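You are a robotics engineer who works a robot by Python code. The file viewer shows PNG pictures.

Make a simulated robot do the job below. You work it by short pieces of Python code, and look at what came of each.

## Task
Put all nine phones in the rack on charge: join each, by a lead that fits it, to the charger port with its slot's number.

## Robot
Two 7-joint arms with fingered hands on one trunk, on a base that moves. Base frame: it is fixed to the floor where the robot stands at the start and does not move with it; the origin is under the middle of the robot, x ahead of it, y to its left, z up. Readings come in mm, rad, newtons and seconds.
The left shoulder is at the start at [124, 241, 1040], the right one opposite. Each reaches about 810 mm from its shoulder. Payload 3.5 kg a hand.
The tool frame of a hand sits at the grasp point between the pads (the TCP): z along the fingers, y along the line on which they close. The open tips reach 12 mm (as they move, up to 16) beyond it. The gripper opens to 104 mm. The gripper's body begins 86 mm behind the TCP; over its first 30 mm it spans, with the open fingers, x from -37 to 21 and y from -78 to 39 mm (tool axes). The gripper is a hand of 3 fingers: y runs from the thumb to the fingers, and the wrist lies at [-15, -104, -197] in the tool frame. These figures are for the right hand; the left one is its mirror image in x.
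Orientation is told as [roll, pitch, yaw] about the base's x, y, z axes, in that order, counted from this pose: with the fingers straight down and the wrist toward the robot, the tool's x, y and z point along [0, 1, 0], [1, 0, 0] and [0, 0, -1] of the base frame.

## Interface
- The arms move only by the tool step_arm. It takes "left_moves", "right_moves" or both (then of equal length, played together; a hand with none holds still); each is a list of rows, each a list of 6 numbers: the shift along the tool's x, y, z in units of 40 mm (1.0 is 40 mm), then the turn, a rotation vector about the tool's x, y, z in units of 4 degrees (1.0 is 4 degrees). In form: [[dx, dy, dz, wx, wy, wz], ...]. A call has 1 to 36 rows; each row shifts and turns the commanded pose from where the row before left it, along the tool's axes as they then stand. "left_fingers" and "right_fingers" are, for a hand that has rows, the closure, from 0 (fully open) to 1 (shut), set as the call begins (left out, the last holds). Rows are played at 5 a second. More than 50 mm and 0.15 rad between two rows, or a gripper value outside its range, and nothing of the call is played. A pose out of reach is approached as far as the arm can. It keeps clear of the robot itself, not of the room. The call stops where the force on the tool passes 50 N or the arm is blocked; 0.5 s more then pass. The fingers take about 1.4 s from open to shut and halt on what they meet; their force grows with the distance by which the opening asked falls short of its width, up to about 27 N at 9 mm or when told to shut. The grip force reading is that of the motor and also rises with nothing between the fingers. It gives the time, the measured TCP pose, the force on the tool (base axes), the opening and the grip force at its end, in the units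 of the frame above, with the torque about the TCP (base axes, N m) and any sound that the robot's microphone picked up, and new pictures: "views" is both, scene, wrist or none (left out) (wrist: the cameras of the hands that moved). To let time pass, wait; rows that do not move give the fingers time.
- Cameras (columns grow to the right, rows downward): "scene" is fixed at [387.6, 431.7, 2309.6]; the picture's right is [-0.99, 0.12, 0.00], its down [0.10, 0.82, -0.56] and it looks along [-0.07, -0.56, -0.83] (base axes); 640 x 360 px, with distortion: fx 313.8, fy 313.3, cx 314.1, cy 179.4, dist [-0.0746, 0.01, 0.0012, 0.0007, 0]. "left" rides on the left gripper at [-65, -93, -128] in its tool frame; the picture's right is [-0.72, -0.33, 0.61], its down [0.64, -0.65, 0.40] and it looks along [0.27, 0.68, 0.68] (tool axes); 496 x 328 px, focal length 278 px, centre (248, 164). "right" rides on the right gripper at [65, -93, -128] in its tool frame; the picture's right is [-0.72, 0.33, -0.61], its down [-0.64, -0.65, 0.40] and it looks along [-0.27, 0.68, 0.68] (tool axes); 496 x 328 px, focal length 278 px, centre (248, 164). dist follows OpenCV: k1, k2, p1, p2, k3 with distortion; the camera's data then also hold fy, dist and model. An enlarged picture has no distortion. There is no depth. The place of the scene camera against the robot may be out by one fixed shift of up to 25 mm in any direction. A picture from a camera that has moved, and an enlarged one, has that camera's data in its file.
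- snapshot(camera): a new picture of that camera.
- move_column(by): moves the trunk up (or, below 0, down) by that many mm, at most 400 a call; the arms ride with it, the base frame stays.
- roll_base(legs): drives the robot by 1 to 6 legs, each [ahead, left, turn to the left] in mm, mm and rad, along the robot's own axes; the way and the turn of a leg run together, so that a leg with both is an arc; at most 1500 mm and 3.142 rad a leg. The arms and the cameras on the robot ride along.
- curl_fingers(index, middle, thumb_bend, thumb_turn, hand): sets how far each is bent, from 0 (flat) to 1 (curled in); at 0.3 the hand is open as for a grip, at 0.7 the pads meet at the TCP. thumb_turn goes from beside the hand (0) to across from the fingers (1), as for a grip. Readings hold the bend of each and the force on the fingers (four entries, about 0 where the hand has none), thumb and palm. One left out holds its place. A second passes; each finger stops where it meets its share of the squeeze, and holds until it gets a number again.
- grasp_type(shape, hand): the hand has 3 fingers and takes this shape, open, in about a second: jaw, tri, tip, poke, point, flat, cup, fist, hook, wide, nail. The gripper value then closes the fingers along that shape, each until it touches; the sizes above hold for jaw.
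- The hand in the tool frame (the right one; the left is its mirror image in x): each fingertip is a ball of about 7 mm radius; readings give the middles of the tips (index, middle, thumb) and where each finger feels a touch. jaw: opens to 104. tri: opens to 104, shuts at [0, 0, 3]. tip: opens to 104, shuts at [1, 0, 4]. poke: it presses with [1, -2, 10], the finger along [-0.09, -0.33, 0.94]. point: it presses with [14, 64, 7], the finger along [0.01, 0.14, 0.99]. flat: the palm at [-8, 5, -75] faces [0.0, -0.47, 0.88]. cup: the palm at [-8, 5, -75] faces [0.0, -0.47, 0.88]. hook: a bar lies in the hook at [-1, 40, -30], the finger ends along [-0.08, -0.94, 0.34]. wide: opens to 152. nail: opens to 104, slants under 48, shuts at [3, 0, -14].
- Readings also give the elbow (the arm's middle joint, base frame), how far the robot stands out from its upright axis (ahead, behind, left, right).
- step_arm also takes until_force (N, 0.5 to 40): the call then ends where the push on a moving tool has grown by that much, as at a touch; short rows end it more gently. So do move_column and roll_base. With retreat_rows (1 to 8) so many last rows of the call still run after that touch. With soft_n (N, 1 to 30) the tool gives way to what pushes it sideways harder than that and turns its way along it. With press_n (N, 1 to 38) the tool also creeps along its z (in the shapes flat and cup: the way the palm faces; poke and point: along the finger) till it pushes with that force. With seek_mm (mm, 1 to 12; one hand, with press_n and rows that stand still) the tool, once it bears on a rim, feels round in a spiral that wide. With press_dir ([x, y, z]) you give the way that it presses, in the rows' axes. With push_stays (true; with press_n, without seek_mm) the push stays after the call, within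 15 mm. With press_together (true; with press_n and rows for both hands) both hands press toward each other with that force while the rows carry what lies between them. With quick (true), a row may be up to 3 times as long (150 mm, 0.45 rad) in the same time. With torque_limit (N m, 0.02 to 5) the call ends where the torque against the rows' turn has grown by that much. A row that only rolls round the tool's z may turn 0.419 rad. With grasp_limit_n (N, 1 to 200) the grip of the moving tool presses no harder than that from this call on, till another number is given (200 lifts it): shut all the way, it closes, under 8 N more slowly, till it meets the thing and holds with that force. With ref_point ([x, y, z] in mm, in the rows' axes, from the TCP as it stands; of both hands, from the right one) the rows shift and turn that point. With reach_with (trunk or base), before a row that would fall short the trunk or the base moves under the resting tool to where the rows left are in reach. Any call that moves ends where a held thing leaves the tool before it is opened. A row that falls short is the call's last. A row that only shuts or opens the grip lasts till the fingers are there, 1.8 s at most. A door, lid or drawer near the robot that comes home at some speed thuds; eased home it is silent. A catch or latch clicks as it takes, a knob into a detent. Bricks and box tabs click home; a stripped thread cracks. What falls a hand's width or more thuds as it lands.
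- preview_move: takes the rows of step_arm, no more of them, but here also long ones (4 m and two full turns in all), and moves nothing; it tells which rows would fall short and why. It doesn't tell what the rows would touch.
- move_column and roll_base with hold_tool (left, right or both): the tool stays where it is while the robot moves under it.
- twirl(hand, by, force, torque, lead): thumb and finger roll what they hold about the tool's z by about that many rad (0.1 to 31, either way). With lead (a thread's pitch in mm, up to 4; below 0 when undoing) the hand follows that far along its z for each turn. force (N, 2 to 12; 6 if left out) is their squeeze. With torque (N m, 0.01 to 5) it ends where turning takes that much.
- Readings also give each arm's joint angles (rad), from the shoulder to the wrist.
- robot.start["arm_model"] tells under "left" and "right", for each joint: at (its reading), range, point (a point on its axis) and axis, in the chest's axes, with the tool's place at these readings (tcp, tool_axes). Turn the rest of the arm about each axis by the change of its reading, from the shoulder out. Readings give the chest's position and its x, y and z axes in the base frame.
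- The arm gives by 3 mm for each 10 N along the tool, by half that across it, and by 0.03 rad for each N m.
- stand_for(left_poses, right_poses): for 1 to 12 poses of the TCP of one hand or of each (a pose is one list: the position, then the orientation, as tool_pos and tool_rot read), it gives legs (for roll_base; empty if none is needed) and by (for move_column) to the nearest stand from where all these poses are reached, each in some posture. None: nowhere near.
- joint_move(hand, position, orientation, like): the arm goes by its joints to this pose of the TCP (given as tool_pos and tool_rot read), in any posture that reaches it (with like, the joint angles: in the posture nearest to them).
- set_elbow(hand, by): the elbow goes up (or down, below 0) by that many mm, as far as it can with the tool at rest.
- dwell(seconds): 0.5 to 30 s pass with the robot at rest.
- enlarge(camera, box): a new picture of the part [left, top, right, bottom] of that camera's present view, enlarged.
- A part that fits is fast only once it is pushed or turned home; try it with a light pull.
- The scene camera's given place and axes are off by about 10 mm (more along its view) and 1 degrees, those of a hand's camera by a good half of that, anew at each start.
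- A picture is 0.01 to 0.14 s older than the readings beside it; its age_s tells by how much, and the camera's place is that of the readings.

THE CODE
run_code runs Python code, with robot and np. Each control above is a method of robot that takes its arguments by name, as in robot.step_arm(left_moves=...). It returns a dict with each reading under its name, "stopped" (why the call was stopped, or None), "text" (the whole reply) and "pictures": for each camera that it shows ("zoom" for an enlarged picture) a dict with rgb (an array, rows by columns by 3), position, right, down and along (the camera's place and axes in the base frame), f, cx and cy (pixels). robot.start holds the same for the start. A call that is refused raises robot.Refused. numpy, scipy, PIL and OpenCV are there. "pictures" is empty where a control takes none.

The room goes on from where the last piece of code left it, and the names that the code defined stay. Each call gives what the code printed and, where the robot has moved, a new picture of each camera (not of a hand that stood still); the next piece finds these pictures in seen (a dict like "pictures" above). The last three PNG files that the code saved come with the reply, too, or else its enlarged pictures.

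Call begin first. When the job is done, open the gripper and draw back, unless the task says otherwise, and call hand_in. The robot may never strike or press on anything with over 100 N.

Request:
begin()

```text
The code runs in /workdir/runs/start0.
t: 0.0
left_tool_pos: [566.9, -4.7, 1222.8]
left_tool_rot: [0.0, -0.001, 0.002]
left_wrist_force: [0.2, 0.0, 0.3]
left_torque: [0.01, -0.05, -0.01]
left_grip_width: 103.8
left_gripper_force: 0.1
left_shape: jaw
left_bend: [0.3, 0.3, 0.3, 0.97]
left_finger forces: [0.0, 0.0, 0.0, 0.0, 0.0, 0.0]
left_fingertips: [[-5.5, 58.0, 3.0], [11.4, 59.0, 4.0], [-0.2, -59.2, 2.7]]
left_joint angles: [2.433, -0.168, -0.815, 0.764, 0.913, -2.011, 0.75]
left_elbow: [362.3, 169.3, 1215.4]
right_tool_pos: [346.0, -419.8, 1084.2]
right_tool_rot: [-0.001, -0.001, 0.003]
right_wrist_force: [0.3, 0.1, 0.1]
right_torque: [-0.01, -0.02, 0.03]
right_grip_width: 103.8
right_gripper_force: 0.2
right_shape: jaw
right_bend: [0.3, 0.3, 0.3, 0.97]
right_finger forces: [0.0, 0.0, 0.1, 0.0, 0.0, 0.0]
right_fingertips: [[6.3, 57.8, 3.0], [-10.8, 58.7, 3.5], [-0.2, -59.1, 1.7]]
right_joint angles: [0.309, 1.503, 1.119, 2.131, 1.794, -2.011, 0.553]
right_elbow: [136.3, -546.2, 1043.2]
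trunk travel left (down, up): [-140.0, 614.0]
robot x, y, heading: [2.2, -4.1, -0.001]
stands out: [643.0, 240.0, 301.0, 607.0]
chest position: [104.5, -0.6, 1044.8]
chest axes: [[0.957, 0.0, -0.2899], [0.0, 1.0, 0.0], [0.2899, 0.0, 0.957]]
at 0 s; pictures: scene, right, left
```

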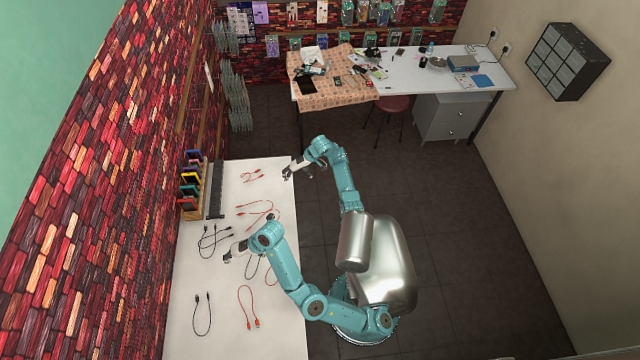

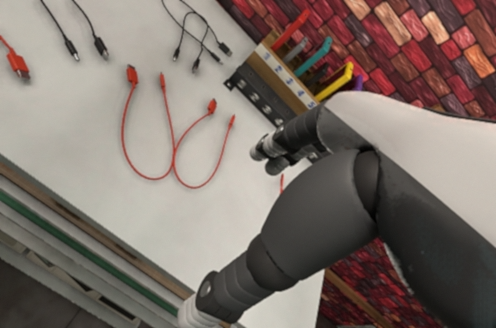

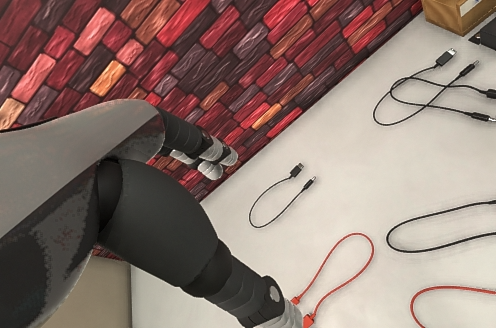

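```python
import time
print(robot.start.keys())
print(robot.start['arm_model'])
from PIL import Image
def save(p,name): Image.fromarray(np.asarray(p['rgb']).astype(np.uint8)).save(name)
r=robot.enlarge(camera='scene',box=[160,140,310,240]); save(r['pictures']['zoom'],'a.png')
print({k:v for k,v in r['pictures']['zoom'].items() if k!='rgb'}, r['pictures']['zoom']['rgb'].shape)
r=robot.enlarge(camera='scene',box=[160,210,320,350]); save(r['pictures']['zoom'],'b.png')
r=robot.enlarge(camera='scene',box=[170,140,250,230]); save(r['pictures']['zoom'],'c.png')
```

```text
dict_keys(['stopped', 'text', 't', 'left_tool_pos', 'left_tool_rot', 'left_wrist_force', 'left_torque', 'left_grip_width', 'left_gripper_force', 'left_shape', 'left_bend', 'left_finger forces', 'left_fingertips', 'left_joint angles', 'left_elbow', 'right_tool_pos', 'right_tool_rot', 'right_wrist_force', 'right_torque', 'right_grip_width', 'right_gripper_force', 'right_shape', 'right_bend', 'right_finger forces', 'right_fingertips', 'right_joint angles', 'right_elbow', 'trunk travel left (down, up)', 'robot x, y, heading', 'stands out', 'chest position', 'chest axes', 'pictures', 'arm_model'])
{'left': {'at': [2.43281, -0.16808, -0.81542, 0.76515, 0.91333, -2.0101, 0.75136], 'range': [[-1.15192, 2.96706], [-0.40143, 2.56563], [-2.56563, 2.56563], [0.03491, 2.51327], [-2.86234, 2.86234], [-2.00713, 2.00713], [-3.00197, 3.00197]], 'point': [[20.0, 173.5, 0.0], [20.0, 240.5, 0.0], [78.1, 225.4, 67.7], [196.3, 169.5, 235.9], [225.8, 126.0, 313.4], [234.8, 9.0, 462.0], [279.2, 9.1, 429.5]], 'axis': [[0.0, -1.0, 0.0], [-0.7591, 0.0, 0.651], [-0.6418, 0.1672, -0.7484], [0.478, -0.6759, -0.5609], [-0.0475, 0.6178, -0.7849], [-0.402, -0.7312, -0.5512], [-0.8074, -0.0009, 0.59]], 'slides': [False, False, False, False,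 False, False, False], 'tcp': [391.9, -5.9, 303.4], 'tool_axes': [[-0.001, 1.0, 0.0001], [0.9571, 0.0009, 0.2897], [0.2897, 0.0004, -0.9571]]}, 'right': {'at': [0.3084, 1.50238, 1.11928, 2.13017, 1.79455, -2.0101, 0.55414], 'range': [[-1.15192, 2.96706], [-0.40143, 2.56563], [-2.56563, 2.56563], [0.03491, 2.51327], [-2.86234, 2.86234], [-2.00713, 2.00713], [-3.00197, 3.00197]], 'point': [[20.0, -173.5, 0.0], [20.0, -240.5, 0.0], [21.9, -330.8, -5.9], [30.4, -543.2, 8.7], [42.9, -525.9, 99.9], [63.8, -435.5, 264.9], [108.2, -435.5, 232.5]], 'axis': [[0.0, -1.0, 0.0], [-0.9528, 0.0, -0.3035], [0.0207, -0.9977, -0.0651], [-0.9895, -0.0298, 0.1417], [0.1104, 0.4774, 0.8717], [0.3109, -0.8497, 0.4259], [0.8075, -0.0003, -0.5899]], 'slides': [False, False, False, False, False, False, False], 'tcp': [220.9, -420.5, 106.4], 'tool_axes': [[-0.0006, 1.0, -0.0012], [0.9571, 0.0009, 0.2898], [0.2898, -0.001, -0.9571]]}}
{'position': array([ 387.6,  431.7, 2309.6]), 'right': array([-0.993 ,  0.1183,  0.    ]), 'down': array([ 0.098 ,  0.8222, -0.5607]), 'along': array([-0.0663, -0.5568, -0.828 ]), 'f': 1099.1, 'cx': 602.9, 'cy': 141.4, 'age_s': 0.123} (358, 640, 3)
at 0 s; pictures: a.png, b.png, c.png
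```

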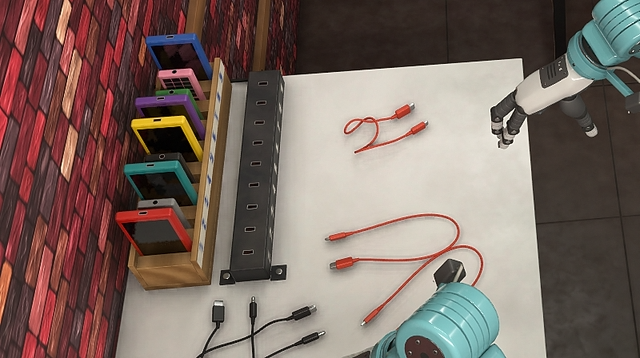

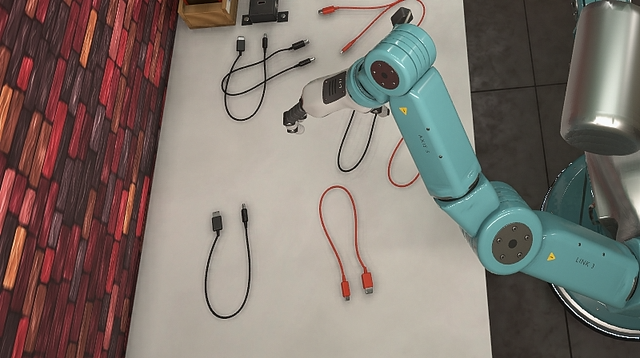

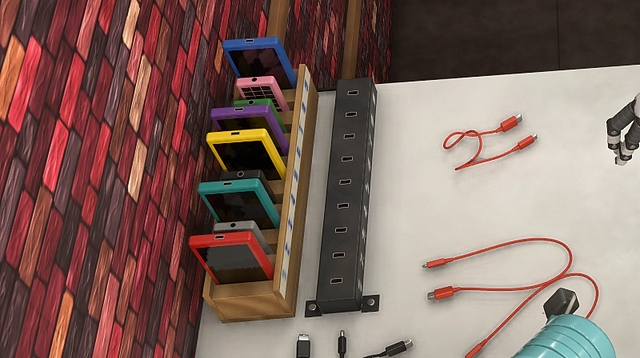

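```python
def zoom(cam,box,name):
    r=robot.enlarge(camera=cam,box=[int(b) for b in box]); p=r['pictures']['zoom']; save(p,name); return p
z1=zoom('scene',[172,145,212,185],'a.png')
z2=zoom('scene',[172,178,232,225],'b.png')
z3=zoom('right',[200,0,400,130],'c.png')
print(z1['rgb'].shape,z2['rgb'].shape,z3['rgb'].shape)
for k,p in robot.start['pictures'].items(): print(k,{a:v for a,v in p.items() if a!='rgb'})
```

```text
(358, 640, 3) (358, 640, 3) (328, 496, 3)
scene {'position': array([ 387.6,  431.7, 2309.6]), 'right': array([-0.993 ,  0.1183,  0.    ]), 'down': array([ 0.098 ,  0.8222, -0.5607]), 'along': array([-0.0663, -0.5568, -0.828 ]), 'f': 313.8, 'cx': 314.1, 'cy': 179.4, 'fy': 313.3, 'dist': array([-0.0746,  0.01  ,  0.0012,  0.0007,  0.    ]), 'model': 'radial', 'age_s': 0.123}
right {'position': array([ 254.3, -355.1, 1211.5]), 'right': array([ 0.3266, -0.7186,  0.6139]), 'down': array([-0.6522, -0.6415, -0.404 ]), 'along': array([ 0.6841, -0.2684, -0.6782]), 'f': 277.5, 'cx': 248.0, 'cy': 164.0, 'age_s': 0.026}
left {'position': array([ 474.4,  -71.3, 1352.6]), 'right': array([-0.3255, -0.7204, -0.6124]), 'down': array([-0.6538,  0.6394, -0.4045]), 'along': array([ 0.683 ,  0.2688, -0.6791]), 'f': 277.5, 'cx': 248.0, 'cy': 164.0, 'age_s': 0.053}
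at 0 s; pictures: a.png, b.png, c.png
```

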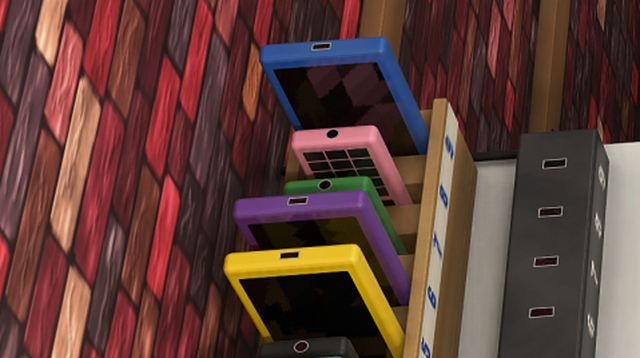

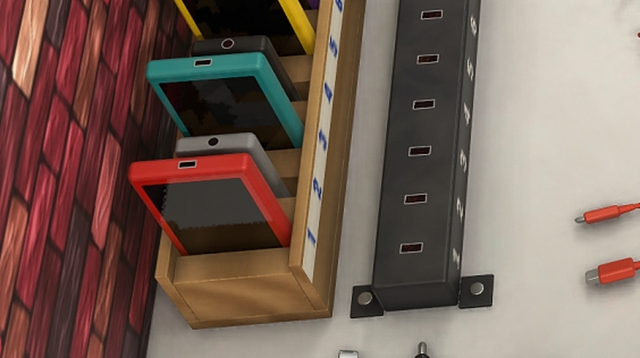

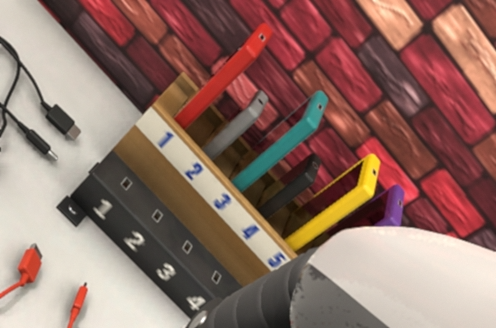

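```python
lib = r'''
import numpy as np, cv2, time
from scipy.spatial.transform import Rotation as Rot
from PIL import Image, ImageDraw
np.set_printoptions(precision=2,suppress=True,linewidth=160)
R0=np.array([[0,1,0],[1,0,0],[0,0,-1.]]).T
def rpy2R(r): return Rot.from_euler('xyz',r).as_matrix()@R0
def R2rpy(R): return Rot.from_matrix(R@R0.T).as_euler('xyz')
def unit(v):
    v=np.array(v,float); return v/np.linalg.norm(v)
def save(p,name,s=1):
    a=p['rgb'] if isinstance(p,dict) else p
    im=Image.fromarray(np.asarray(a).astype(np.uint8))
    if s!=1: im=im.resize((int(im.width*s),int(im.height*s)),Image.BICUBIC)
    im.save(name)
def camR(p):
    M=np.array([p['right'],p['down'],p['along']]).T
    u,_,vt=np.linalg.svd(M); return u@vt
def ray(p,uv):
    u,v=uv
    if 'dist' in p:
        K=np.array([[p['f'],0,p['cx']],[0,p.get('fy',p['f']),p['cy']],[0,0,1]])
        x,y=cv2.undistortPoints(np.array([[[u,v]]],float),K,np.array(p['dist']))[0,0]
    else: x=(u-p['cx'])/p['f']; y=(v-p['cy'])/p['f']
    return np.array(p['position'],float),unit(camR(p)@np.array([x,y,1]))
def proj(p,X):
    X=np.array(X,float); c=(X-np.array(p['position']))@camR(p)
    x=c[...,0]/c[...,2]; y=c[...,1]/c[...,2]
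    if 'dist' in p:
        k1,k2,p1,p2,k3=p['dist']; r2=x*x+y*y; s=1+k1*r2+k2*r2**2+k3*r2**3
        x,y=x*s+2*p1*x*y+p2*(r2+2*x*x), y*s+p1*(r2+2*y*y)+2*p2*x*y
    return np.stack([p['cx']+p['f']*x,p['cy']+p.get('fy',p['f'])*y],-1)
def onz(p,uv,z):
    o,d=ray(p,uv); return o+d*(z-o[2])/d[2]
def tri(obs):
    A=np.zeros((3,3)); b=np.zeros(3); rs=[ray(p,uv) for p,uv in obs]
    for o,d in rs:
        M=np.eye(3)-np.outer(d,d); A+=M; b+=M@o
    X=np.linalg.solve(A,b)
    return X,np.array([np.linalg.norm(np.cross(X-o,d)) for o,d in rs])
'''
open('lib.py','w').write(lib); exec(lib)
print(tri([(z2,(411,247)),(z3,(126,184))]))
print(tri([(z2,(415,199)),(z3,(157,215))]))
print(tri([(z2,(424,104)),(z3,(217,277))]))
print('red',tri([(z2,(187,164)),(z3,(262,37))]))
print('grey',tri([(z2,(213,141)),(z3,(260,101))]))
print('teal',tri([(z2,(203,62)),(z3,(320,106))]))
print('black',tri([(z2,(227,43)),(z3,(314,167))]))
print('yellow',tri([(z1,(289,255)),(z3,(374,172))]))
print('screw',tri([(z2,(477,288)),(z3,(71,208))]))
S=robot.start['pictures']
print('usb',tri([(S['scene'],(208,293)),(S['left'],(315,178))]))
```

```text
(array([ 816.23, -398.72,  873.95]), array([1.31, 1.31]))
(array([ 816.13, -437.82,  873.89]), array([0.6, 0.6]))
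(array([ 815.16, -518.74,  872.92]), array([0.69, 0.69]))
red (array([ 922.65, -399.58, 1009.38]), array([0.18, 0.18]))
grey (array([ 922.83, -439.27,  972.13]), array([0.28, 0.28]))
teal (array([ 921.36, -478.77, 1009.22]), array([0.5, 0.5]))
black (array([ 923.18, -520.49,  969.1 ]), array([0.33, 0.33]))
yellow (array([ 921.01, -558.99, 1007.74]), array([1.33, 1.33]))
screw (array([ 777.23, -377.55,  841.64]), array([2.75, 2.75]))
usb (array([836.33,   8.32, 817.53]), array([1.17, 1.17]))
at 0 s; pictures: none, as the robot has not moved
```

```python
sc=S['scene']
for n,uv in dict(c1=(291,156),c2=(308,359),c3=(163,359),c4=(224,160),l1=(253,176),l2=(255,210),l4=(212,240),l6=(253,265),l7=(272,275),l8=(248,305),l9=(202,315)).items():
    print(n,onz(sc,uv,830))
print(robot.start['text'])
z=zoom('left',[230,0,496,176],'a.png')
z=zoom('right',[0,0,260,200],'b.png')
z=zoom('left',[270,150,340,200],'c.png')
```

```text
c1 [ 386.74 -748.46  830.  ]
c2 [401.85 333.17 830.  ]
c3 [1012.64  272.14  830.  ]
c4 [ 788.3  -766.86  830.  ]
l1 [ 615.5  -628.45  830.  ]
l2 [ 607.07 -403.87  830.  ]
l4 [ 828.71 -254.97  830.  ]
l6 [ 622.02 -100.99  830.  ]
l7 [532.75 -41.69 830.  ]
l8 [648.13  84.5  830.  ]
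l9 [855.53 106.98 830.  ]
t: 0.0
left_tool_pos: [566.9, -4.7, 1222.8]
left_tool_rot: [0.0, -0.001, 0.002]
left_wrist_force: [0.2, 0.0, 0.3]
left_torque: [0.01, -0.05, -0.01]
left_grip_width: 103.8
left_gripper_force: 0.1
left_shape: jaw
left_bend: [0.3, 0.3, 0.3, 0.97]
left_finger forces: [0.0, 0.0, 0.0, 0.0, 0.0, 0.0]
left_fingertips: [[-5.5, 58.0, 3.0], [11.4, 59.0, 4.0], [-0.2, -59.2, 2.7]]
left_joint angles: [2.433, -0.168, -0.815, 0.764, 0.913, -2.011, 0.75]
left_elbow: [362.3, 169.3, 1215.4]
right_tool_pos: [346.0, -419.8, 1084.2]
right_tool_rot: [-0.001, -0.001, 0.003]
right_wrist_force: [0.3, 0.1, 0.1]
right_torque: [-0.01, -0.02, 0.03]
right_grip_width: 103.8
right_gripper_force: 0.2
right_shape: jaw
right_bend: [0.3, 0.3, 0.3, 0.97]
right_finger forces: [0.0, 0.0, 0.1, 0.0, 0.0, 0.0]
right_fingertips: [[6.3, 57.8, 3.0], [-10.8, 58.7, 3.5], [-0.2, -59.1, 1.7]]
right_joint angles: [0.309, 1.503, 1.119, 2.131, 1.794, -2.011, 0.553]
right_elbow: [136.3, -546.2, 1043.2]
trunk travel left (down, up): [-140.0, 614.0]
robot x, y, heading: [2.2, -4.1, -0.001]
stands out: [643.0, 240.0, 301.0, 607.0]
chest position: [104.5, -0.6, 1044.8]
chest axes: [[0.957, 0.0, -0.2899], [0.0, 1.0, 0.0], [0.2899, 0.0, 0.957]]
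at 0 s; pictures: a.png, b.png, c.png
```

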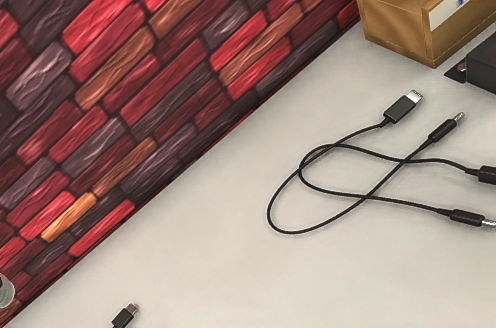

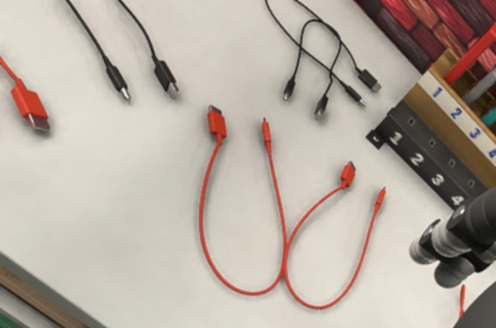

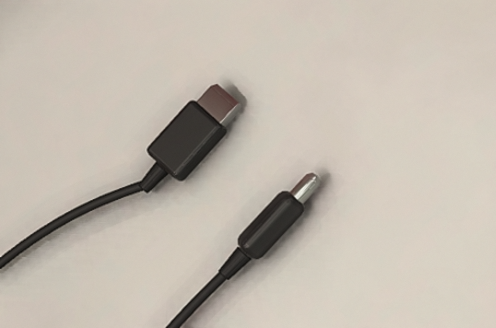

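```python
lib2 = r'''
ST={'r':robot.start}
LOG=[]
def upd(r):
    if 'left_tool_pos' in r or 'right_tool_pos' in r:
        d=dict(ST['r']); d.update({k:v for k,v in r.items() if k!='pictures'}); ST['r']=d
    return r
def pose(h):
    r=ST['r']; return np.array(r[h+'_tool_pos'],float),rpy2R(r[h+'_tool_rot'])
def brief(h,r=None):
    r=r or ST['r']
    print(h,'t',r.get('t'),'pos',np.array(r[h+'_tool_pos']),'rpy',np.round(np.degrees(r[h+'_tool_rot']),1),'F',np.array(r[h+'_wrist_force']),'w',r[h+'_grip_width'],'gf',r[h+'_gripper_force'],'stop',r.get('stopped'))
def mkrows(p0,Ra,wps,step=30,ang=6.0,n=None):
    rows=[]; p=np.array(p0,float); R=Ra.copy()
    for (p1,R1) in wps:
        p1=np.array(p1,float)
        if R1 is None: R1=R
        rv=Rot.from_matrix(R.T@R1).as_rotvec()
        k=n or max(1,int(np.ceil(np.linalg.norm(p1-p)/step-1e-9)),int(np.ceil(np.degrees(np.linalg.norm(rv))/ang-1e-9)))
        d=(p1-p)/k; dR=Rot.from_rotvec(rv/k).as_matrix()
        for i in range(k):
            rows.append([float(x) for x in list(R.T@d/40)+list(np.degrees(rv/k)/4)]); R=R@dR
        p=p1; R=R1
    return rows
def step(h,rows,fing=None,**kw):
    a={h+'_moves':rows}
    if fing is not None: a[h+'_fingers']=float(fing)
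    a.update(kw); return upd(robot.step_arm(**a))
def path(h,wps,step_mm=30,ang=6.0,fing=None,**kw):
    p,R=pose(h); rows=mkrows(p,R,wps,step_mm,ang)
    for i in range(0,len(rows),36):
        r=step(h,rows[i:i+36],fing if i==0 else None,**kw)
        if r['stopped']: print('STOPPED',r['stopped']); break
    return r
def go(h,p,R=None,step_mm=30,ang=6.0,fing=None,**kw):
    return path(h,[(p,R)],step_mm,ang,fing,**kw)
def prev(h,wps):
    p,R=pose(h); rows=mkrows(p,R,wps,n=1)
    return robot.preview_move(**{h+'_moves':rows})
def snap(c):
    r=upd(robot.snapshot(camera=c)); return r['pictures'][c]
def zoom(cam,box,name=None):
    r=upd(robot.enlarge(camera=cam,box=[int(round(b)) for b in box])); p=r['pictures']['zoom']
    if name: save(p,name)
    return p
'''
open('lib2.py','w').write(lib2); exec(lib2)
CH=[(robot.start['chest position'],robot.start['chest axes'],robot.start['trunk travel left (down, up)'])]
for i in range(2):
    r=upd(robot.move_column(by=120)); CH.append((r['chest position'],r['chest axes'],r['trunk travel left (down, up)']))
    print(r['text'])
r=robot.snapshot(camera='left'); print(r.keys()); print(r['text'])
```

```text
t: 2.0
left_tool_pos: [562.6, -5.1, 1346.7]
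left_tool_rot: [0.001, -0.005, 0.002]
left_wrist_force: [-0.8, -0.3, 0.4]
left_torque: [-0.02, 0.01, -0.01]
left_grip_width: 103.8
left_gripper_force: 0.1
left_shape: jaw
left_bend: [0.3, 0.3, 0.3, 0.97]
left_finger forces: [0.0, 0.1, 0.0, 0.1, 0.0, 0.0]
left_fingertips: [[-5.5, 58.0, 3.0], [11.4, 59.0, 4.0], [-0.2, -59.2, 2.7]]
left_joint angles: [2.431, -0.351, -0.621, 0.208, 0.653, -1.78, 0.476]
left_elbow: [276.3, 118.4, 1359.9]
right_tool_pos: [349.1, -421.7, 1202.7]
right_tool_rot: [-0.003, -0.004, 0.002]
right_wrist_force: [-0.1, 0.4, 0.0]
right_torque: [0.0, 0.0, 0.03]
right_grip_width: 103.8
right_gripper_force: 0.1
right_shape: jaw
right_bend: [0.3, 0.3, 0.3, 0.97]
right_finger forces: [0.1, 0.0, 0.1, 0.0, 0.0, 0.1]
right_fingertips: [[6.3, 57.8, 3.0], [-10.8, 58.7, 3.5], [-0.2, -59.1, 1.7]]
right_joint angles: [0.421, 1.571, 0.702, 2.065, 1.721, -1.845, 0.511]
right_elbow: [94.7, -541.2, 1187.5]
trunk travel left (down, up): [-260.0, 494.0]
robot x, y, heading: [2.3, -4.1, -0.001]
stands out: [638.0, 240.0, 308.0, 604.0]
chest position: [57.8, -0.7, 1166.2]
chest axes: [[0.9869, 0.0, -0.1611], [0.0, 1.0, 0.0], [0.1611, 0.0, 0.9869]]
t: 4.0
left_tool_pos: [514.2, -4.3, 1507.5]
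left_tool_rot: [-0.001, -0.092, 0.006]
left_wrist_force: [-0.7, 0.2, -0.6]
left_torque: [-0.01, -0.01, 0.0]
left_grip_width: 103.8
left_gripper_force: 0.0
left_shape: jaw
left_bend: [0.3, 0.3, 0.3, 0.97]
left_finger forces: [0.0, 0.1, 0.0, 0.1, 0.0, 0.0]
left_fingertips: [[-5.5, 58.0, 3.0], [11.4, 59.0, 4.0], [-0.2, -59.2, 2.7]]
left_joint angles: [2.424, -0.353, -0.579, 0.208, 0.607, -1.78, 0.475]
left_elbow: [226.8, 120.8, 1493.5]
right_tool_pos: [347.3, -421.0, 1323.2]
right_tool_rot: [-0.001, -0.003, 0.002]
right_wrist_force: [0.3, -0.3, 0.2]
right_torque: [0.01, 0.01, 0.03]
right_grip_width: 103.8
right_gripper_force: 0.0
right_shape: jaw
right_bend: [0.3, 0.3, 0.3, 0.97]
right_finger forces: [0.0, 0.1, 0.0, 0.0, 0.0, 0.0]
right_fingertips: [[6.3, 57.8, 3.0], [-10.8, 58.7, 3.5], [-0.2, -59.1, 1.7]]
right_joint angles: [0.515, 1.733, 0.333, 1.995, 1.766, -1.62, 0.469]
right_elbow: [47.2, -535.3, 1347.1]
trunk travel left (down, up): [-381.0, 373.0]
robot x, y, heading: [2.3, -4.1, -0.001]
stands out: [588.0, 240.0, 308.0, 605.0]
chest position: [27.5, 1.3, 1285.6]
chest axes: [[0.9973, 0.0, -0.073], [0.0, 1.0, 0.0001], [0.073, -0.0001, 0.9973]]
the left hand was carried 47.0 mm aside
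dict_keys(['stopped', 'text', 'taken', 'pictures'])
taken
at 4 s; pictures: scene, right, left
```

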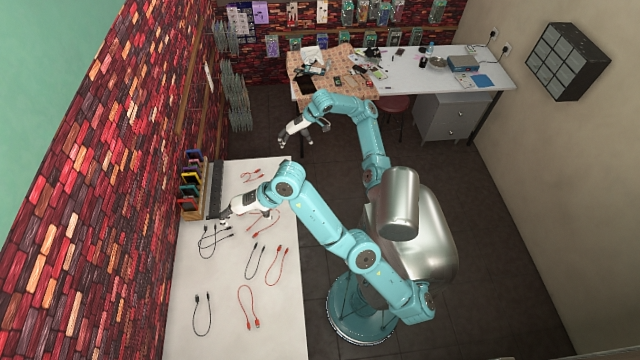

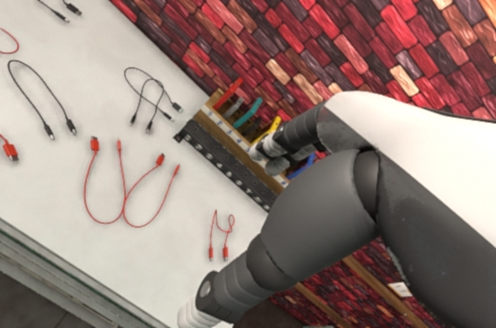

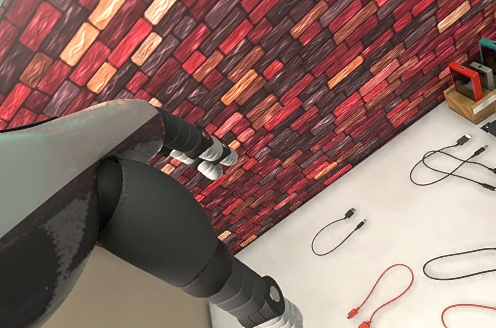

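```python
lib3 = r'''
from scipy.optimize import least_squares
AM=robot.start['arm_model']
def fk_chest(h,q):
    m=AM[h]; R=np.eye(3); t=np.zeros(3); pts=[]
    for i in range(7):
        a=unit(m['axis'][i]); p=np.array(m['point'][i])
        pts.append(R@p+t)
        Ri=Rot.from_rotvec(a*(q[i]-m['at'][i])).as_matrix()
        t=R@(p-Ri@p)+t; R=R@Ri
    T=np.array(m['tool_axes']).T; u,_,vt=np.linalg.svd(T); T=u@vt
    return R@np.array(m['tcp'])+t,R@T,np.array(pts)
def chest_now():
    r=ST['r']; C=np.array(r['chest axes']).T; u,_,vt=np.linalg.svd(C); return np.array(r['chest position'],float),u@vt
def fk(h,q,ch=None):
    c,C=ch or chest_now(); p,R,pts=fk_chest(h,q); return c+C@p,C@R,pts@C.T+c
def ik(h,p,R,q0,ch=None,margin=0.05,reg=0.3):
    rg=np.array(AM[h]['range']); lo=rg[:,0]+margin; hi=rg[:,1]-margin
    q0=np.clip(np.array(q0,float),lo+1e-3,hi-1e-3)
    def f(q):
        pp,RR,_=fk(h,q,ch); return np.r_[pp-p,200*Rot.from_matrix(RR@R.T).as_rotvec(),reg*(q-q0)]
    s=least_squares(f,q0,bounds=(lo,hi),max_nfev=60); e=f(s.x)
    return s.x,np.linalg.norm(e[:6])
def qnow(h): return np.array(ST['r'][h+'_joint angles'])
'''
open('lib3.py','w').write(lib3); exec(lib3)
for h in ['left','right']:
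    p,R,pts=fk(h,qnow(h)); print(p,pose(h)[0],np.degrees(Rot.from_matrix(R@pose(h)[1].T).as_rotvec())); print(pts)
def Rw(roll=0,pitch=0,yaw=0): return rpy2R(np.radians([roll,pitch,yaw]))
for roll in [-60,-45,0,45,60]:
    for h in ['left','right']:
        ps=[[816,-560,890]+list(np.radians([roll,0,0])),[922,-560,1060]+list(np.radians([roll,0,0])),[922,-560,985]+list(np.radians([roll,0,0]))]
        r=robot.stand_for(**{h+'_poses':ps}); print(roll,h,r['text'])
```

```text
[ 514.96   -3.62 1507.22] [ 514.2   -4.3 1507.5] [-0.06 -0.16 -0.17]
[[  47.45  174.8  1284.16]
 [  47.45  241.8  1284.16]
 [ 107.83  210.55 1343.86]
 [ 227.83  122.85 1496.49]
 [ 297.02   95.64 1553.43]
 [ 392.32   11.49 1693.74]
 [ 429.41   11.55 1653.09]]
[ 347.96 -419.47 1322.74] [ 347.3 -421.  1323.2] [-0.13  0.16 -0.03]
[[  47.45 -172.2  1284.12]
 [  47.45 -239.2  1284.12]
 [  41.22 -328.53 1297.32]
 [  47.19 -535.38 1348.08]
 [ 114.56 -520.11 1411.34]
 [ 243.51 -434.08 1519.98]
 [ 276.62 -434.16 1476.11]]
-60 left legs: [[150.0, -225.0, 0.0], [0.0, 0.0, -1.047]]
by: -200.0
-60 right legs: [[150.0, -150.0, 0.0], [0.0, 0.0, 0.524]]
by: -200.0
-45 left legs: [[150.0, -300.0, 0.0], [0.0, 0.0, -1.047]]
by: -100.0
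-45 right legs: [[150.0, -225.0, 0.0], [0.0, 0.0, 0.524]]
by: -200.0
0 left legs: [[150.0, -450.0, 0.0], [0.0, 0.0, -1.047]]
by: -100.0
0 right legs: [[150.0, -375.0, 0.0], [0.0, 0.0, 1.047]]
by: 0.0
45 left legs: [[150.0, -525.0, 0.0], [0.0, 0.0, -1.047]]
by: -200.0
45 right legs: [[150.0, -525.0, 0.0], [0.0, 0.0, 0.524]]
by: -200.0
60 left legs: [[150.0, -600.0, 0.0], [0.0, 0.0, -1.047]]
by: -100.0
60 right legs: [[150.0, -525.0, 0.0], [0.0, 0.0, 0.524]]
by: -200.0
at 4 s; pictures: scene
```

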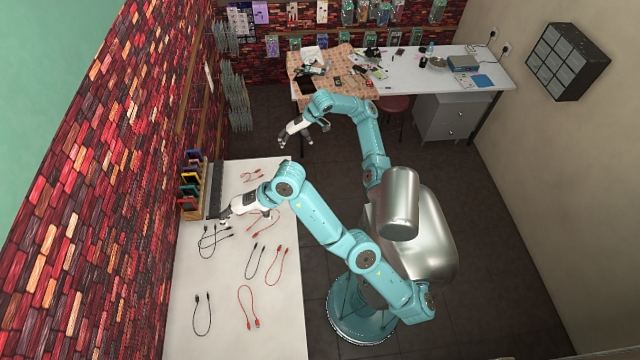

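```python
lib4 = r'''
MOUNT={}
for h in ['left','right']:
    p=robot.start['pictures'][h]; t=np.array(robot.start[h+'_tool_pos']); R=rpy2R(robot.start[h+'_tool_rot'])
    MOUNT[h]=(R.T@(np.array(p['position'])-t),R.T@camR(p))
MOUNT0={k:(v[0].copy(),v[1].copy()) for k,v in MOUNT.items()}
def lookpose(h,target,campos,spin,pix=None):
    if pix is None: pix=(385,130) if h=='left' else (111,130)
    cp,cR=MOUNT[h]
    d_t=cR@unit([(pix[0]-248)/277.5,(pix[1]-164)/277.5,1])
    d_w=unit(np.array(target,float)-campos)
    Ra=Rot.align_vectors([d_w],[R0@d_t])[0].as_matrix()@R0
    R=Rot.from_rotvec(d_w*np.radians(spin)).as_matrix()@Ra
    return np.array(campos,float)-R@cp,R
def track(h,wps,q0=None,ch=None,p0=None,Ra=None,n=6):
    q=qnow(h) if q0 is None else q0
    if p0 is None: p0,Ra,_=fk(h,q,ch)
    worst=0
    for p1,R1 in wps:
        rv=Rot.from_matrix(Ra.T@R1).as_rotvec()
        for i in range(1,n+1):
            q,e=ik(h,p0+(np.array(p1)-p0)*i/n,Ra@Rot.from_rotvec(rv*i/n).as_matrix(),q,ch); worst=max(worst,e)
        p0=np.array(p1,float); Ra=R1
    return q,worst
'''
open('lib4.py','w').write(lib4); exec(lib4)
print(MOUNT)
r=upd(robot.move_column(by=-120)); CH.append((r['chest position'],r['chest axes'],r['trunk travel left (down, up)']))
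brief('left');brief('right')
tgt=np.array([520,-170,1130.])
print(prev('right',[(tgt,Rw(0,-20,0))])['text'])
for spin in [-60,-30,0,30,60]:
    p,R=lookpose('left',tgt+[0,0,30],tgt+[-30,300,110],spin)
    q,e=track('left',[(p,R)]); print(spin,p,np.degrees(R2rpy(R)),q,round(e,1))
```

```text
{'left': (array([ -66.41,  -92.5 , -129.89]), array([[-0.72,  0.64,  0.27],
       [-0.33, -0.65,  0.68],
       [ 0.61,  0.4 ,  0.68]])), 'right': (array([  64.85,  -91.38, -127.46]), array([[-0.72, -0.64, -0.27],
       [ 0.33, -0.65,  0.68],
       [-0.61,  0.4 ,  0.68]]))}
left t 6.1 pos [ 511.6   -4.7 1390.3] rpy [ 0.  -5.2  0.2] F [-0.1  0.   0.3] w 103.8 gf 0.1 stop None
right t 6.1 pos [ 345.2 -420.  1204.6] rpy [0.1 0.1 0.2] F [ 0.1  0.4 -0.5] w 103.8 gf 0.0 stop None
every row is in reach
right fingertips at the last pose, as now bent (base frame): [[578.0, -165.0, 1146.0], [579.0, -182.0, 1145.0], [467.0, -171.0, 1107.0]]
-60 [ 465.36    5.13 1123.21] [-85.4   36.87 -23.89] [ 0.99  0.37 -0.4   1.86  1.54 -1.42  1.6 ] 0.0
-30 [ 510.71   11.6  1115.93] [-69.55  11.64 -25.04] [ 1.05  0.28 -0.35  1.67  1.45 -1.44  0.98] 0.0
0 [ 554.32   11.75 1131.75] [-53.16 -12.33 -33.01] [ 1.17  0.2  -0.31  1.49  1.4  -1.41  0.4 ] 0.0
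30 [ 584.5     5.52 1166.42] [-30.3  -32.34 -49.79] [ 1.28  0.13 -0.28  1.36  1.38 -1.38 -0.13] 0.0
60 [ 593.16   -5.41 1210.66] [  4.18 -42.54 -79.1 ] [ 1.37  0.09 -0.26  1.32  1.41 -1.35 -0.6 ] 0.0
at 6 s; pictures: scene, right, left
```

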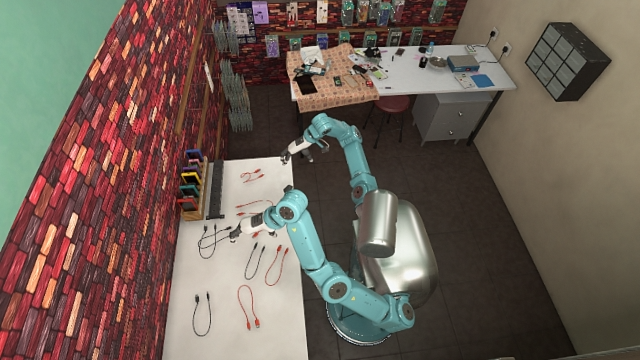

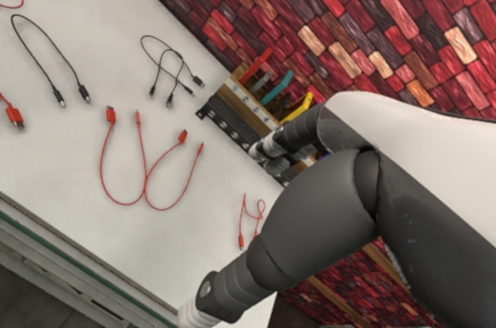

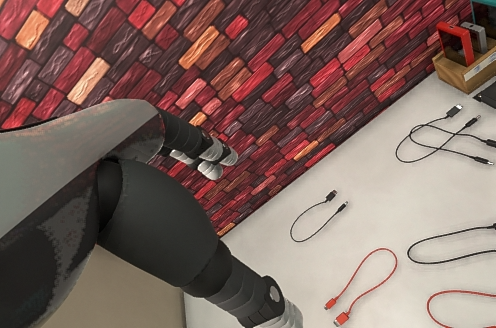

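```python
p,R=lookpose('left',tgt+[0,0,30],tgt+[0,320,40],0)
r=go('left',p,R); brief('left'); print(p,np.degrees(R2rpy(R)))
r=go('right',tgt,Rw(0,0,0)); brief('right'); 
def cmp(h):
    pc=snap(h); t,R=pose(h); print(h,'mount',R.T@(pc['position']-t),np.degrees(Rot.from_matrix(R.T@camR(pc)@MOUNT0[h][1].T).as_rotvec()), 'fk',fk(h,qnow(h))[0]-t)
cmp('left');cmp('right')
r=upd(robot.grasp_type(shape='nail',hand='right')); print(r['text'])
ims=[]
for f in [0.5,0.75,0.9,1.0]:
    r=step('right',[[0]*6]*2,f); print(f,r['right_grip_width'],r['right_fingertips'],r['right_bend'])
    z=zoom('left',[300,60,470,200]); ims.append(np.hstack([z['rgb'],snap('right')['rgb']]))
save(np.vstack(ims),'a.png')
```

```text
left t 9.3 pos [ 574.4    4.5 1091.7] rpy [-63.5 -21.2 -36. ] F [-0.2  0.7 -0.2] w 103.8 gf 0.1 stop None
[ 573.55    4.64 1093.57] [-63.35 -21.11 -35.92]
right t 12.0 pos [ 520.8 -169.5 1128.5] rpy [-0.3 -0.1 -0.1] F [-0.7  0.9  0.1] w 103.8 gf 0.0 stop None
left mount [ -63.78  -91.1  -127.91] [-0.12  0.06 -0.06] fk [ 0.82 -0.36 -0.44]
right mount [  63.75  -92.5  -128.28] [-0.16  0.   -0.18] fk [ 0.59 -0.28 -0.31]
t: 12.9
left_tool_pos: [574.3, 4.2, 1091.7]
left_tool_rot: [-1.104, -0.367, -0.626]
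left_wrist_force: [-0.7, -0.6, -1.0]
left_torque: [0.01, -0.03, 0.01]
left_grip_width: 103.8
left_gripper_force: 0.0
left_shape: jaw
left_bend: [0.3, 0.3, 0.3, 0.97]
left_finger forces: [0.0, 0.0, 0.0, 0.0, 0.0, 0.1]
left_fingertips: [[-5.5, 58.0, 3.0], [11.4, 59.0, 4.0], [-0.2, -59.2, 2.7]]
left_joint angles: [1.121, 0.236, -0.426, 1.243, 1.761, -1.203, 0.016]
left_elbow: [334.6, 300.3, 1013.5]
right_tool_pos: [520.1, -169.8, 1128.8]
right_tool_rot: [-0.004, -0.003, 0.0]
right_wrist_force: [0.1, 0.6, -0.1]
right_torque: [-0.02, 0.0, 0.02]
right_grip_width: 97.8
right_gripper_force: 0.0
right_shape: nail
right_bend: [0.31, 0.9, 0.3, 0.97]
right_finger forces: [0.0, 0.0, 0.0, 0.0, 0.0, 0.0]
right_fingertips: [[-0.3, 58.0, 2.6], [-9.5, -2.8, -42.3], [-0.2, -59.1, 1.7]]
right_joint angles: [-0.475, 2.498, 0.949, 1.925, 1.642, -1.08, 1.19]
right_elbow: [242.5, -403.6, 1356.9]
trunk travel left (down, up): [-260.0, 494.0]
robot x, y, heading: [2.2, -4.1, -0.001]
stands out: [659.0, 240.0, 368.0, 476.0]
chest position: [58.5, 0.2, 1165.5]
chest axes: [[0.9868, 0.0, -0.1617], [0.0, 1.0, 0.0], [0.1617, 0.0, 0.9868]]
0.5 52.7 [[0.6, 32.7, -11.4], [-8.4, -4.0, -46.9], [-0.2, -33.9, -12.0]] [0.56, 0.93, 0.38, 1.0]
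0.75 25.9 [[2.2, 20.2, -13.7], [-8.4, -3.0, -46.8], [1.9, -21.6, -14.5]] [0.71, 0.93, 0.5, 1.0]
0.9 10.2 [[3.2, 10.8, -14.1], [-9.2, -4.3, -47.9], [2.9, -13.1, -16.0]] [0.74, 0.93, 0.5, 1.0]
1.0 0.1 [[4.2, 3.3, -13.5], [-9.2, -4.4, -49.6], [3.5, -7.3, -15.2]] [0.77, 0.94, 0.51, 1.0]
at 19 s; pictures: scene, right, left, a.png
```

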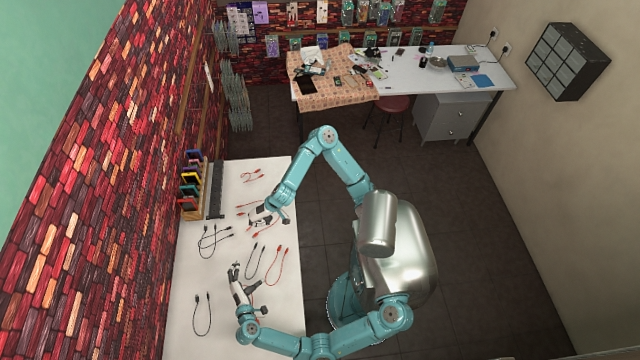

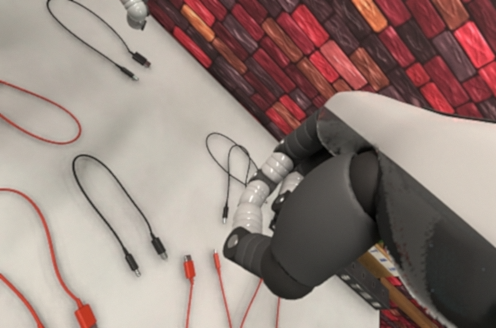

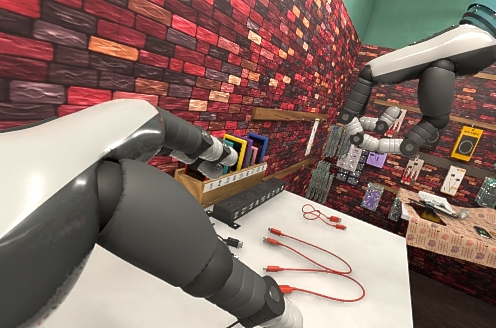

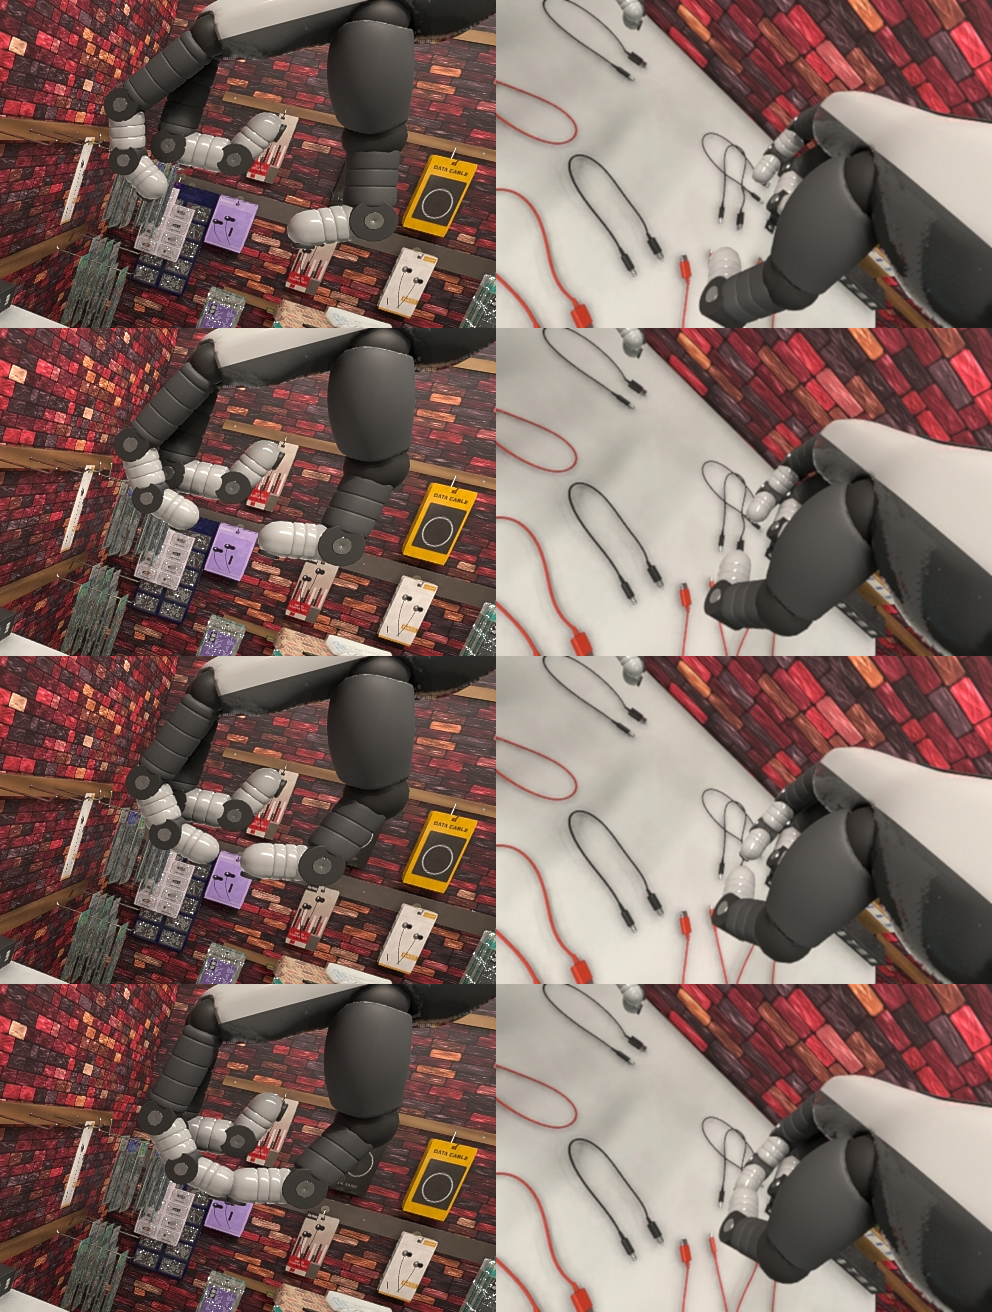

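```python
lib5 = r'''
def zoomat(cam,X,half_mm=None,fac=None,pic=None):
    pc=pic or snap(cam); uv=proj(pc,X); H,W=pc['rgb'].shape[:2]
    if fac is None:
        d=(np.array(X)-pc['position'])@pc['along']; hh=half_mm*pc['f']/d
    else: hh=H/2/fac
    hh=min(hh,H/2); hw=hh*W/H
    u=np.clip(uv[0],hw,W-hw); v=np.clip(uv[1],hh,H-hh)
    return zoom(cam,[u-hw,v-hh,u+hw,v+hh])
def virt(p,X,up,half_mm,size=400):
    o=np.array(p['position'],float); a=unit(np.array(X)-o); rt=unit(np.cross(a,up)); dn=np.cross(a,rt)
    f=size/2/half_mm*np.linalg.norm(np.array(X)-o)
    v=dict(position=o,right=rt,down=dn,along=a,f=f,cx=size/2,cy=size/2)
    g=np.mgrid[0:size,0:size].astype(float)
    P=o+100*(a+((g[1]-size/2)/f)[...,None]*rt+((g[0]-size/2)/f)[...,None]*dn)
    uv=proj(p,P).astype(np.float32)
    v['rgb']=cv2.remap(np.asarray(p['rgb']).astype(np.uint8),uv[...,0],uv[...,1],cv2.INTER_CUBIC)
    return v
def mark(p,pts,col=(0,255,0),r=2,img=None):
    im=np.ascontiguousarray(np.asarray(p['rgb']).astype(np.uint8)).copy() if img is None else img
    for X in pts:
        u=proj(p,X); cv2.circle(im,(int(round(u[0]*16)),int(round(u[1]*16))),int(r*16),col,1,cv2.LINE_AA,4)
    return im
'''
open('lib5.py','w').write(lib5); exec(lib5)
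rowsim=[]
for sh in ['nail','tip','jaw','tri']:
    r=upd(robot.grasp_type(shape=sh,hand='right'))
    ims=[]
    for f in [0.7,0.85,0.93]:
        r=step('right',[[0]*6]*2,f); print(sh,f,r['right_grip_width'],r['right_fingertips'],r['right_bend'])
        t,R=pose('right'); X=t+R@[0,0,-20]
        z=zoomat('left',X,70); v=virt(z,X,[0,0,1],55,330); ims.append(mark(v,[t+R@np.array(a) for a in r['right_fingertips']]+[t]))
    rowsim.append(np.hstack(ims))
save(np.vstack(rowsim),'a.png')
```

```text
nail 0.7 32.4 [[1.4, 22.3, -14.3], [-9.2, -3.9, -46.7], [2.4, -22.8, -14.9]] [0.7, 0.93, 0.5, 1.0]
nail 0.85 15.5 [[3.1, 14.7, -13.0], [-9.2, -3.9, -46.7], [3.5, -15.8, -15.4]] [0.73, 0.93, 0.5, 1.0]
nail 0.93 6.2 [[3.0, 11.2, -12.4], [-9.2, -3.9, -46.7], [1.9, -10.5, -14.6]] [0.74, 0.93, 0.5, 1.0]
tip 0.7 27.9 [[-0.4, 22.2, 4.2], [-9.2, -3.9, -46.7], [0.1, -22.7, 2.8]] [0.58, 0.93, 0.59, 1.0]
tip 0.85 13.3 [[0.6, 12.1, 4.0], [-9.2, -4.3, -47.5], [-0.7, -13.5, 2.0]] [0.66, 0.94, 0.65, 1.0]
tip 0.93 9.1 [[2.6, 5.4, 2.3], [-9.7, -4.2, -50.1], [1.3, -4.8, 1.2]] [0.71, 0.94, 0.67, 1.0]
jaw 0.7 30.8 [[5.4, 22.3, 4.0], [-11.1, 23.0, 3.9], [0.3, -23.8, 2.8]] [0.58, 0.58, 0.59, 1.0]
jaw 0.85 13.7 [[6.7, 13.4, 4.4], [-11.8, 14.7, 4.1], [0.4, -15.4, 2.4]] [0.64, 0.64, 0.65, 1.0]
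jaw 0.93 6.8 [[6.7, 9.8, 4.0], [-10.9, 10.2, 4.4], [-0.7, -8.3, 2.1]] [0.69, 0.68, 0.68, 1.0]
tri 0.7 29.9 [[7.9, 22.1, 3.6], [-8.9, 21.7, 4.6], [0.1, -21.4, 2.7]] [0.59, 0.58, 0.59, 1.0]
tri 0.85 14.9 [[8.3, 15.3, 4.1], [-9.3, 14.5, 4.6], [0.0, -16.3, 3.2]] [0.64, 0.64, 0.64, 1.0]
tri 0.93 6.7 [[9.3, 9.4, 4.5], [-9.7, 9.8, 4.0], [-0.1, -10.8, 3.2]] [0.67, 0.68, 0.67, 1.0]
at 41 s; pictures: scene, right, a.png
```

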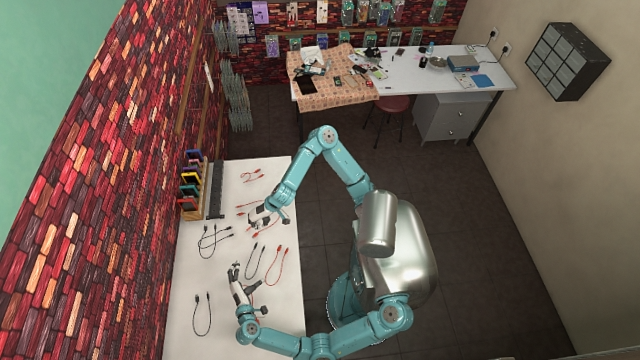

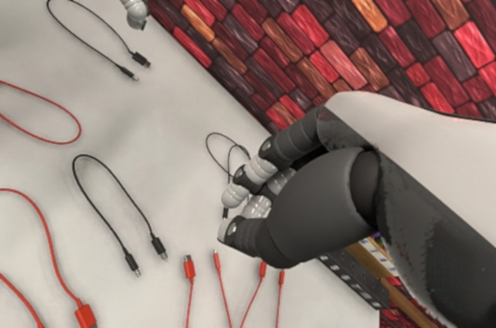

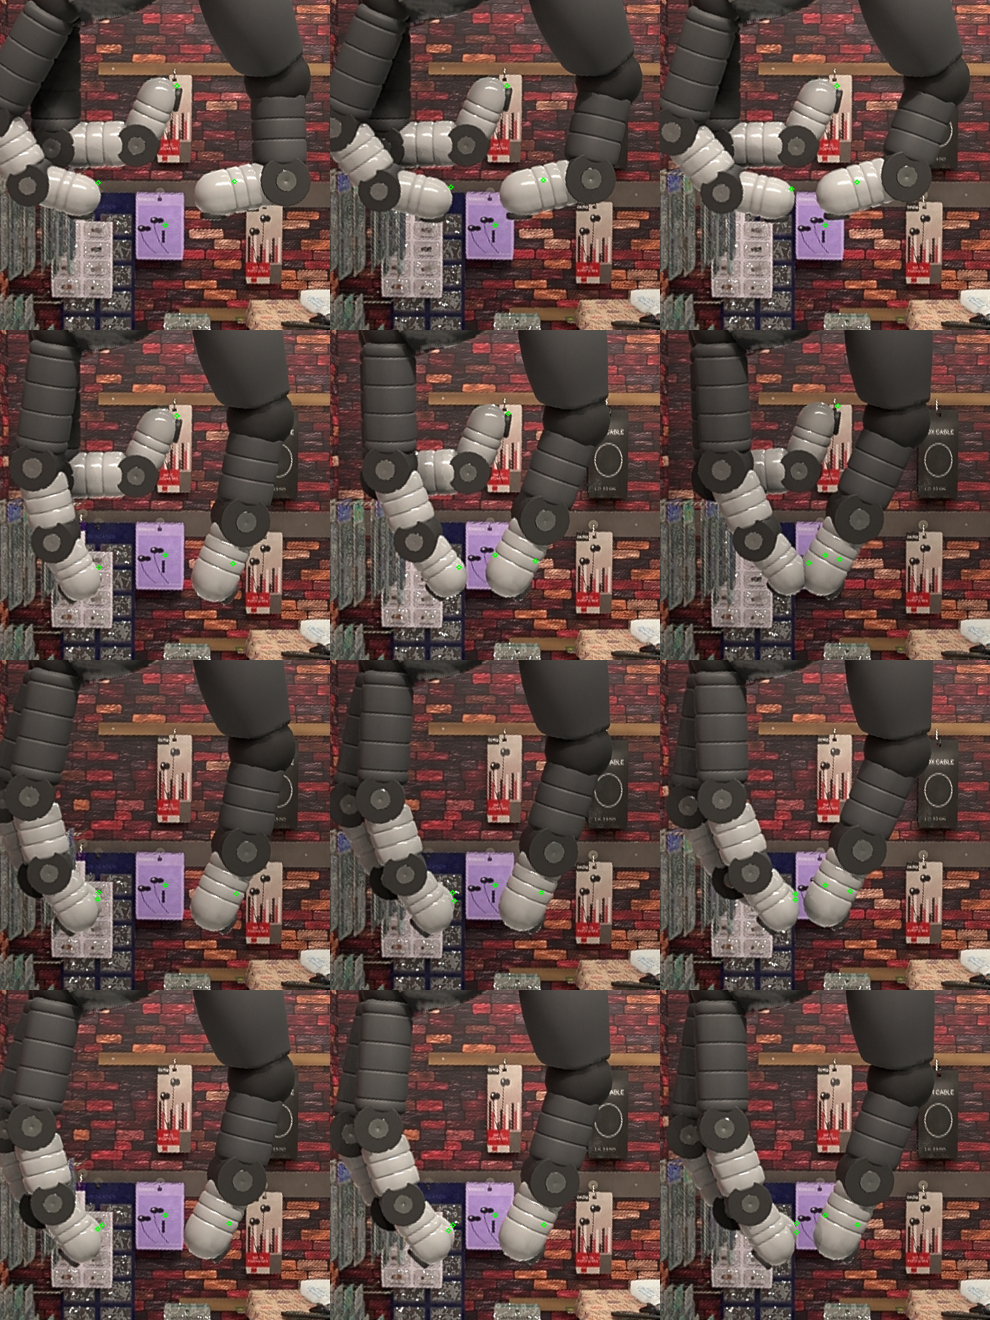

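```python
for i in range(4):
    r=upd(robot.dwell(seconds=0.5)); pc=snap('right'); t,R=pose('right')
    print(r['right_tool_pos'],r['right_tool_rot'],pc['position'],pc['along'],r['right_joint angles'],R.T@(pc['position']-t))
z=zoom('scene',[280,200,460,360],'a.png')
for uv in [(0,0)]: pass
sc=snap('scene')
im=mark(z,[[2+240*np.cos(a),-4+240*np.sin(a),0] for a in np.linspace(0,6.28,40)])
im=mark(z,[[395,y,830] for y in range(-400,400,50)],(255,0,0),img=im)
im=mark(z,[[395,y,0] for y in range(-400,400,50)],(255,255,0),img=im)
save(im,'a.png',1.5)
```

```text
[520.2, -169.8, 1128.8] [-0.004, -0.003, 0.0] [ 428.  -106.1 1256.6] [ 0.69 -0.27 -0.67] [-0.475, 2.498, 0.949, 1.925, 1.642, -1.08, 1.19] [  63.19  -91.82 -128.33]
[520.2, -169.8, 1128.7] [-0.004, -0.003, 0.0] [ 428.  -106.1 1256.6] [ 0.69 -0.27 -0.67] [-0.475, 2.498, 0.949, 1.925, 1.642, -1.08, 1.19] [  63.19  -91.82 -128.43]
[520.2, -169.8, 1128.8] [-0.004, -0.003, 0.0] [ 428.  -106.1 1256.6] [ 0.69 -0.27 -0.67] [-0.475, 2.498, 0.949, 1.925, 1.642, -1.08, 1.19] [  63.19  -91.82 -128.33]
[520.2, -169.8, 1128.8] [-0.004, -0.003, 0.0] [ 428.  -106.1 1256.6] [ 0.69 -0.27 -0.67] [-0.475, 2.498, 0.949, 1.925, 1.642, -1.08, 1.19] [  63.19  -91.82 -128.33]
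at 43 s; pictures: scene, a.png
```

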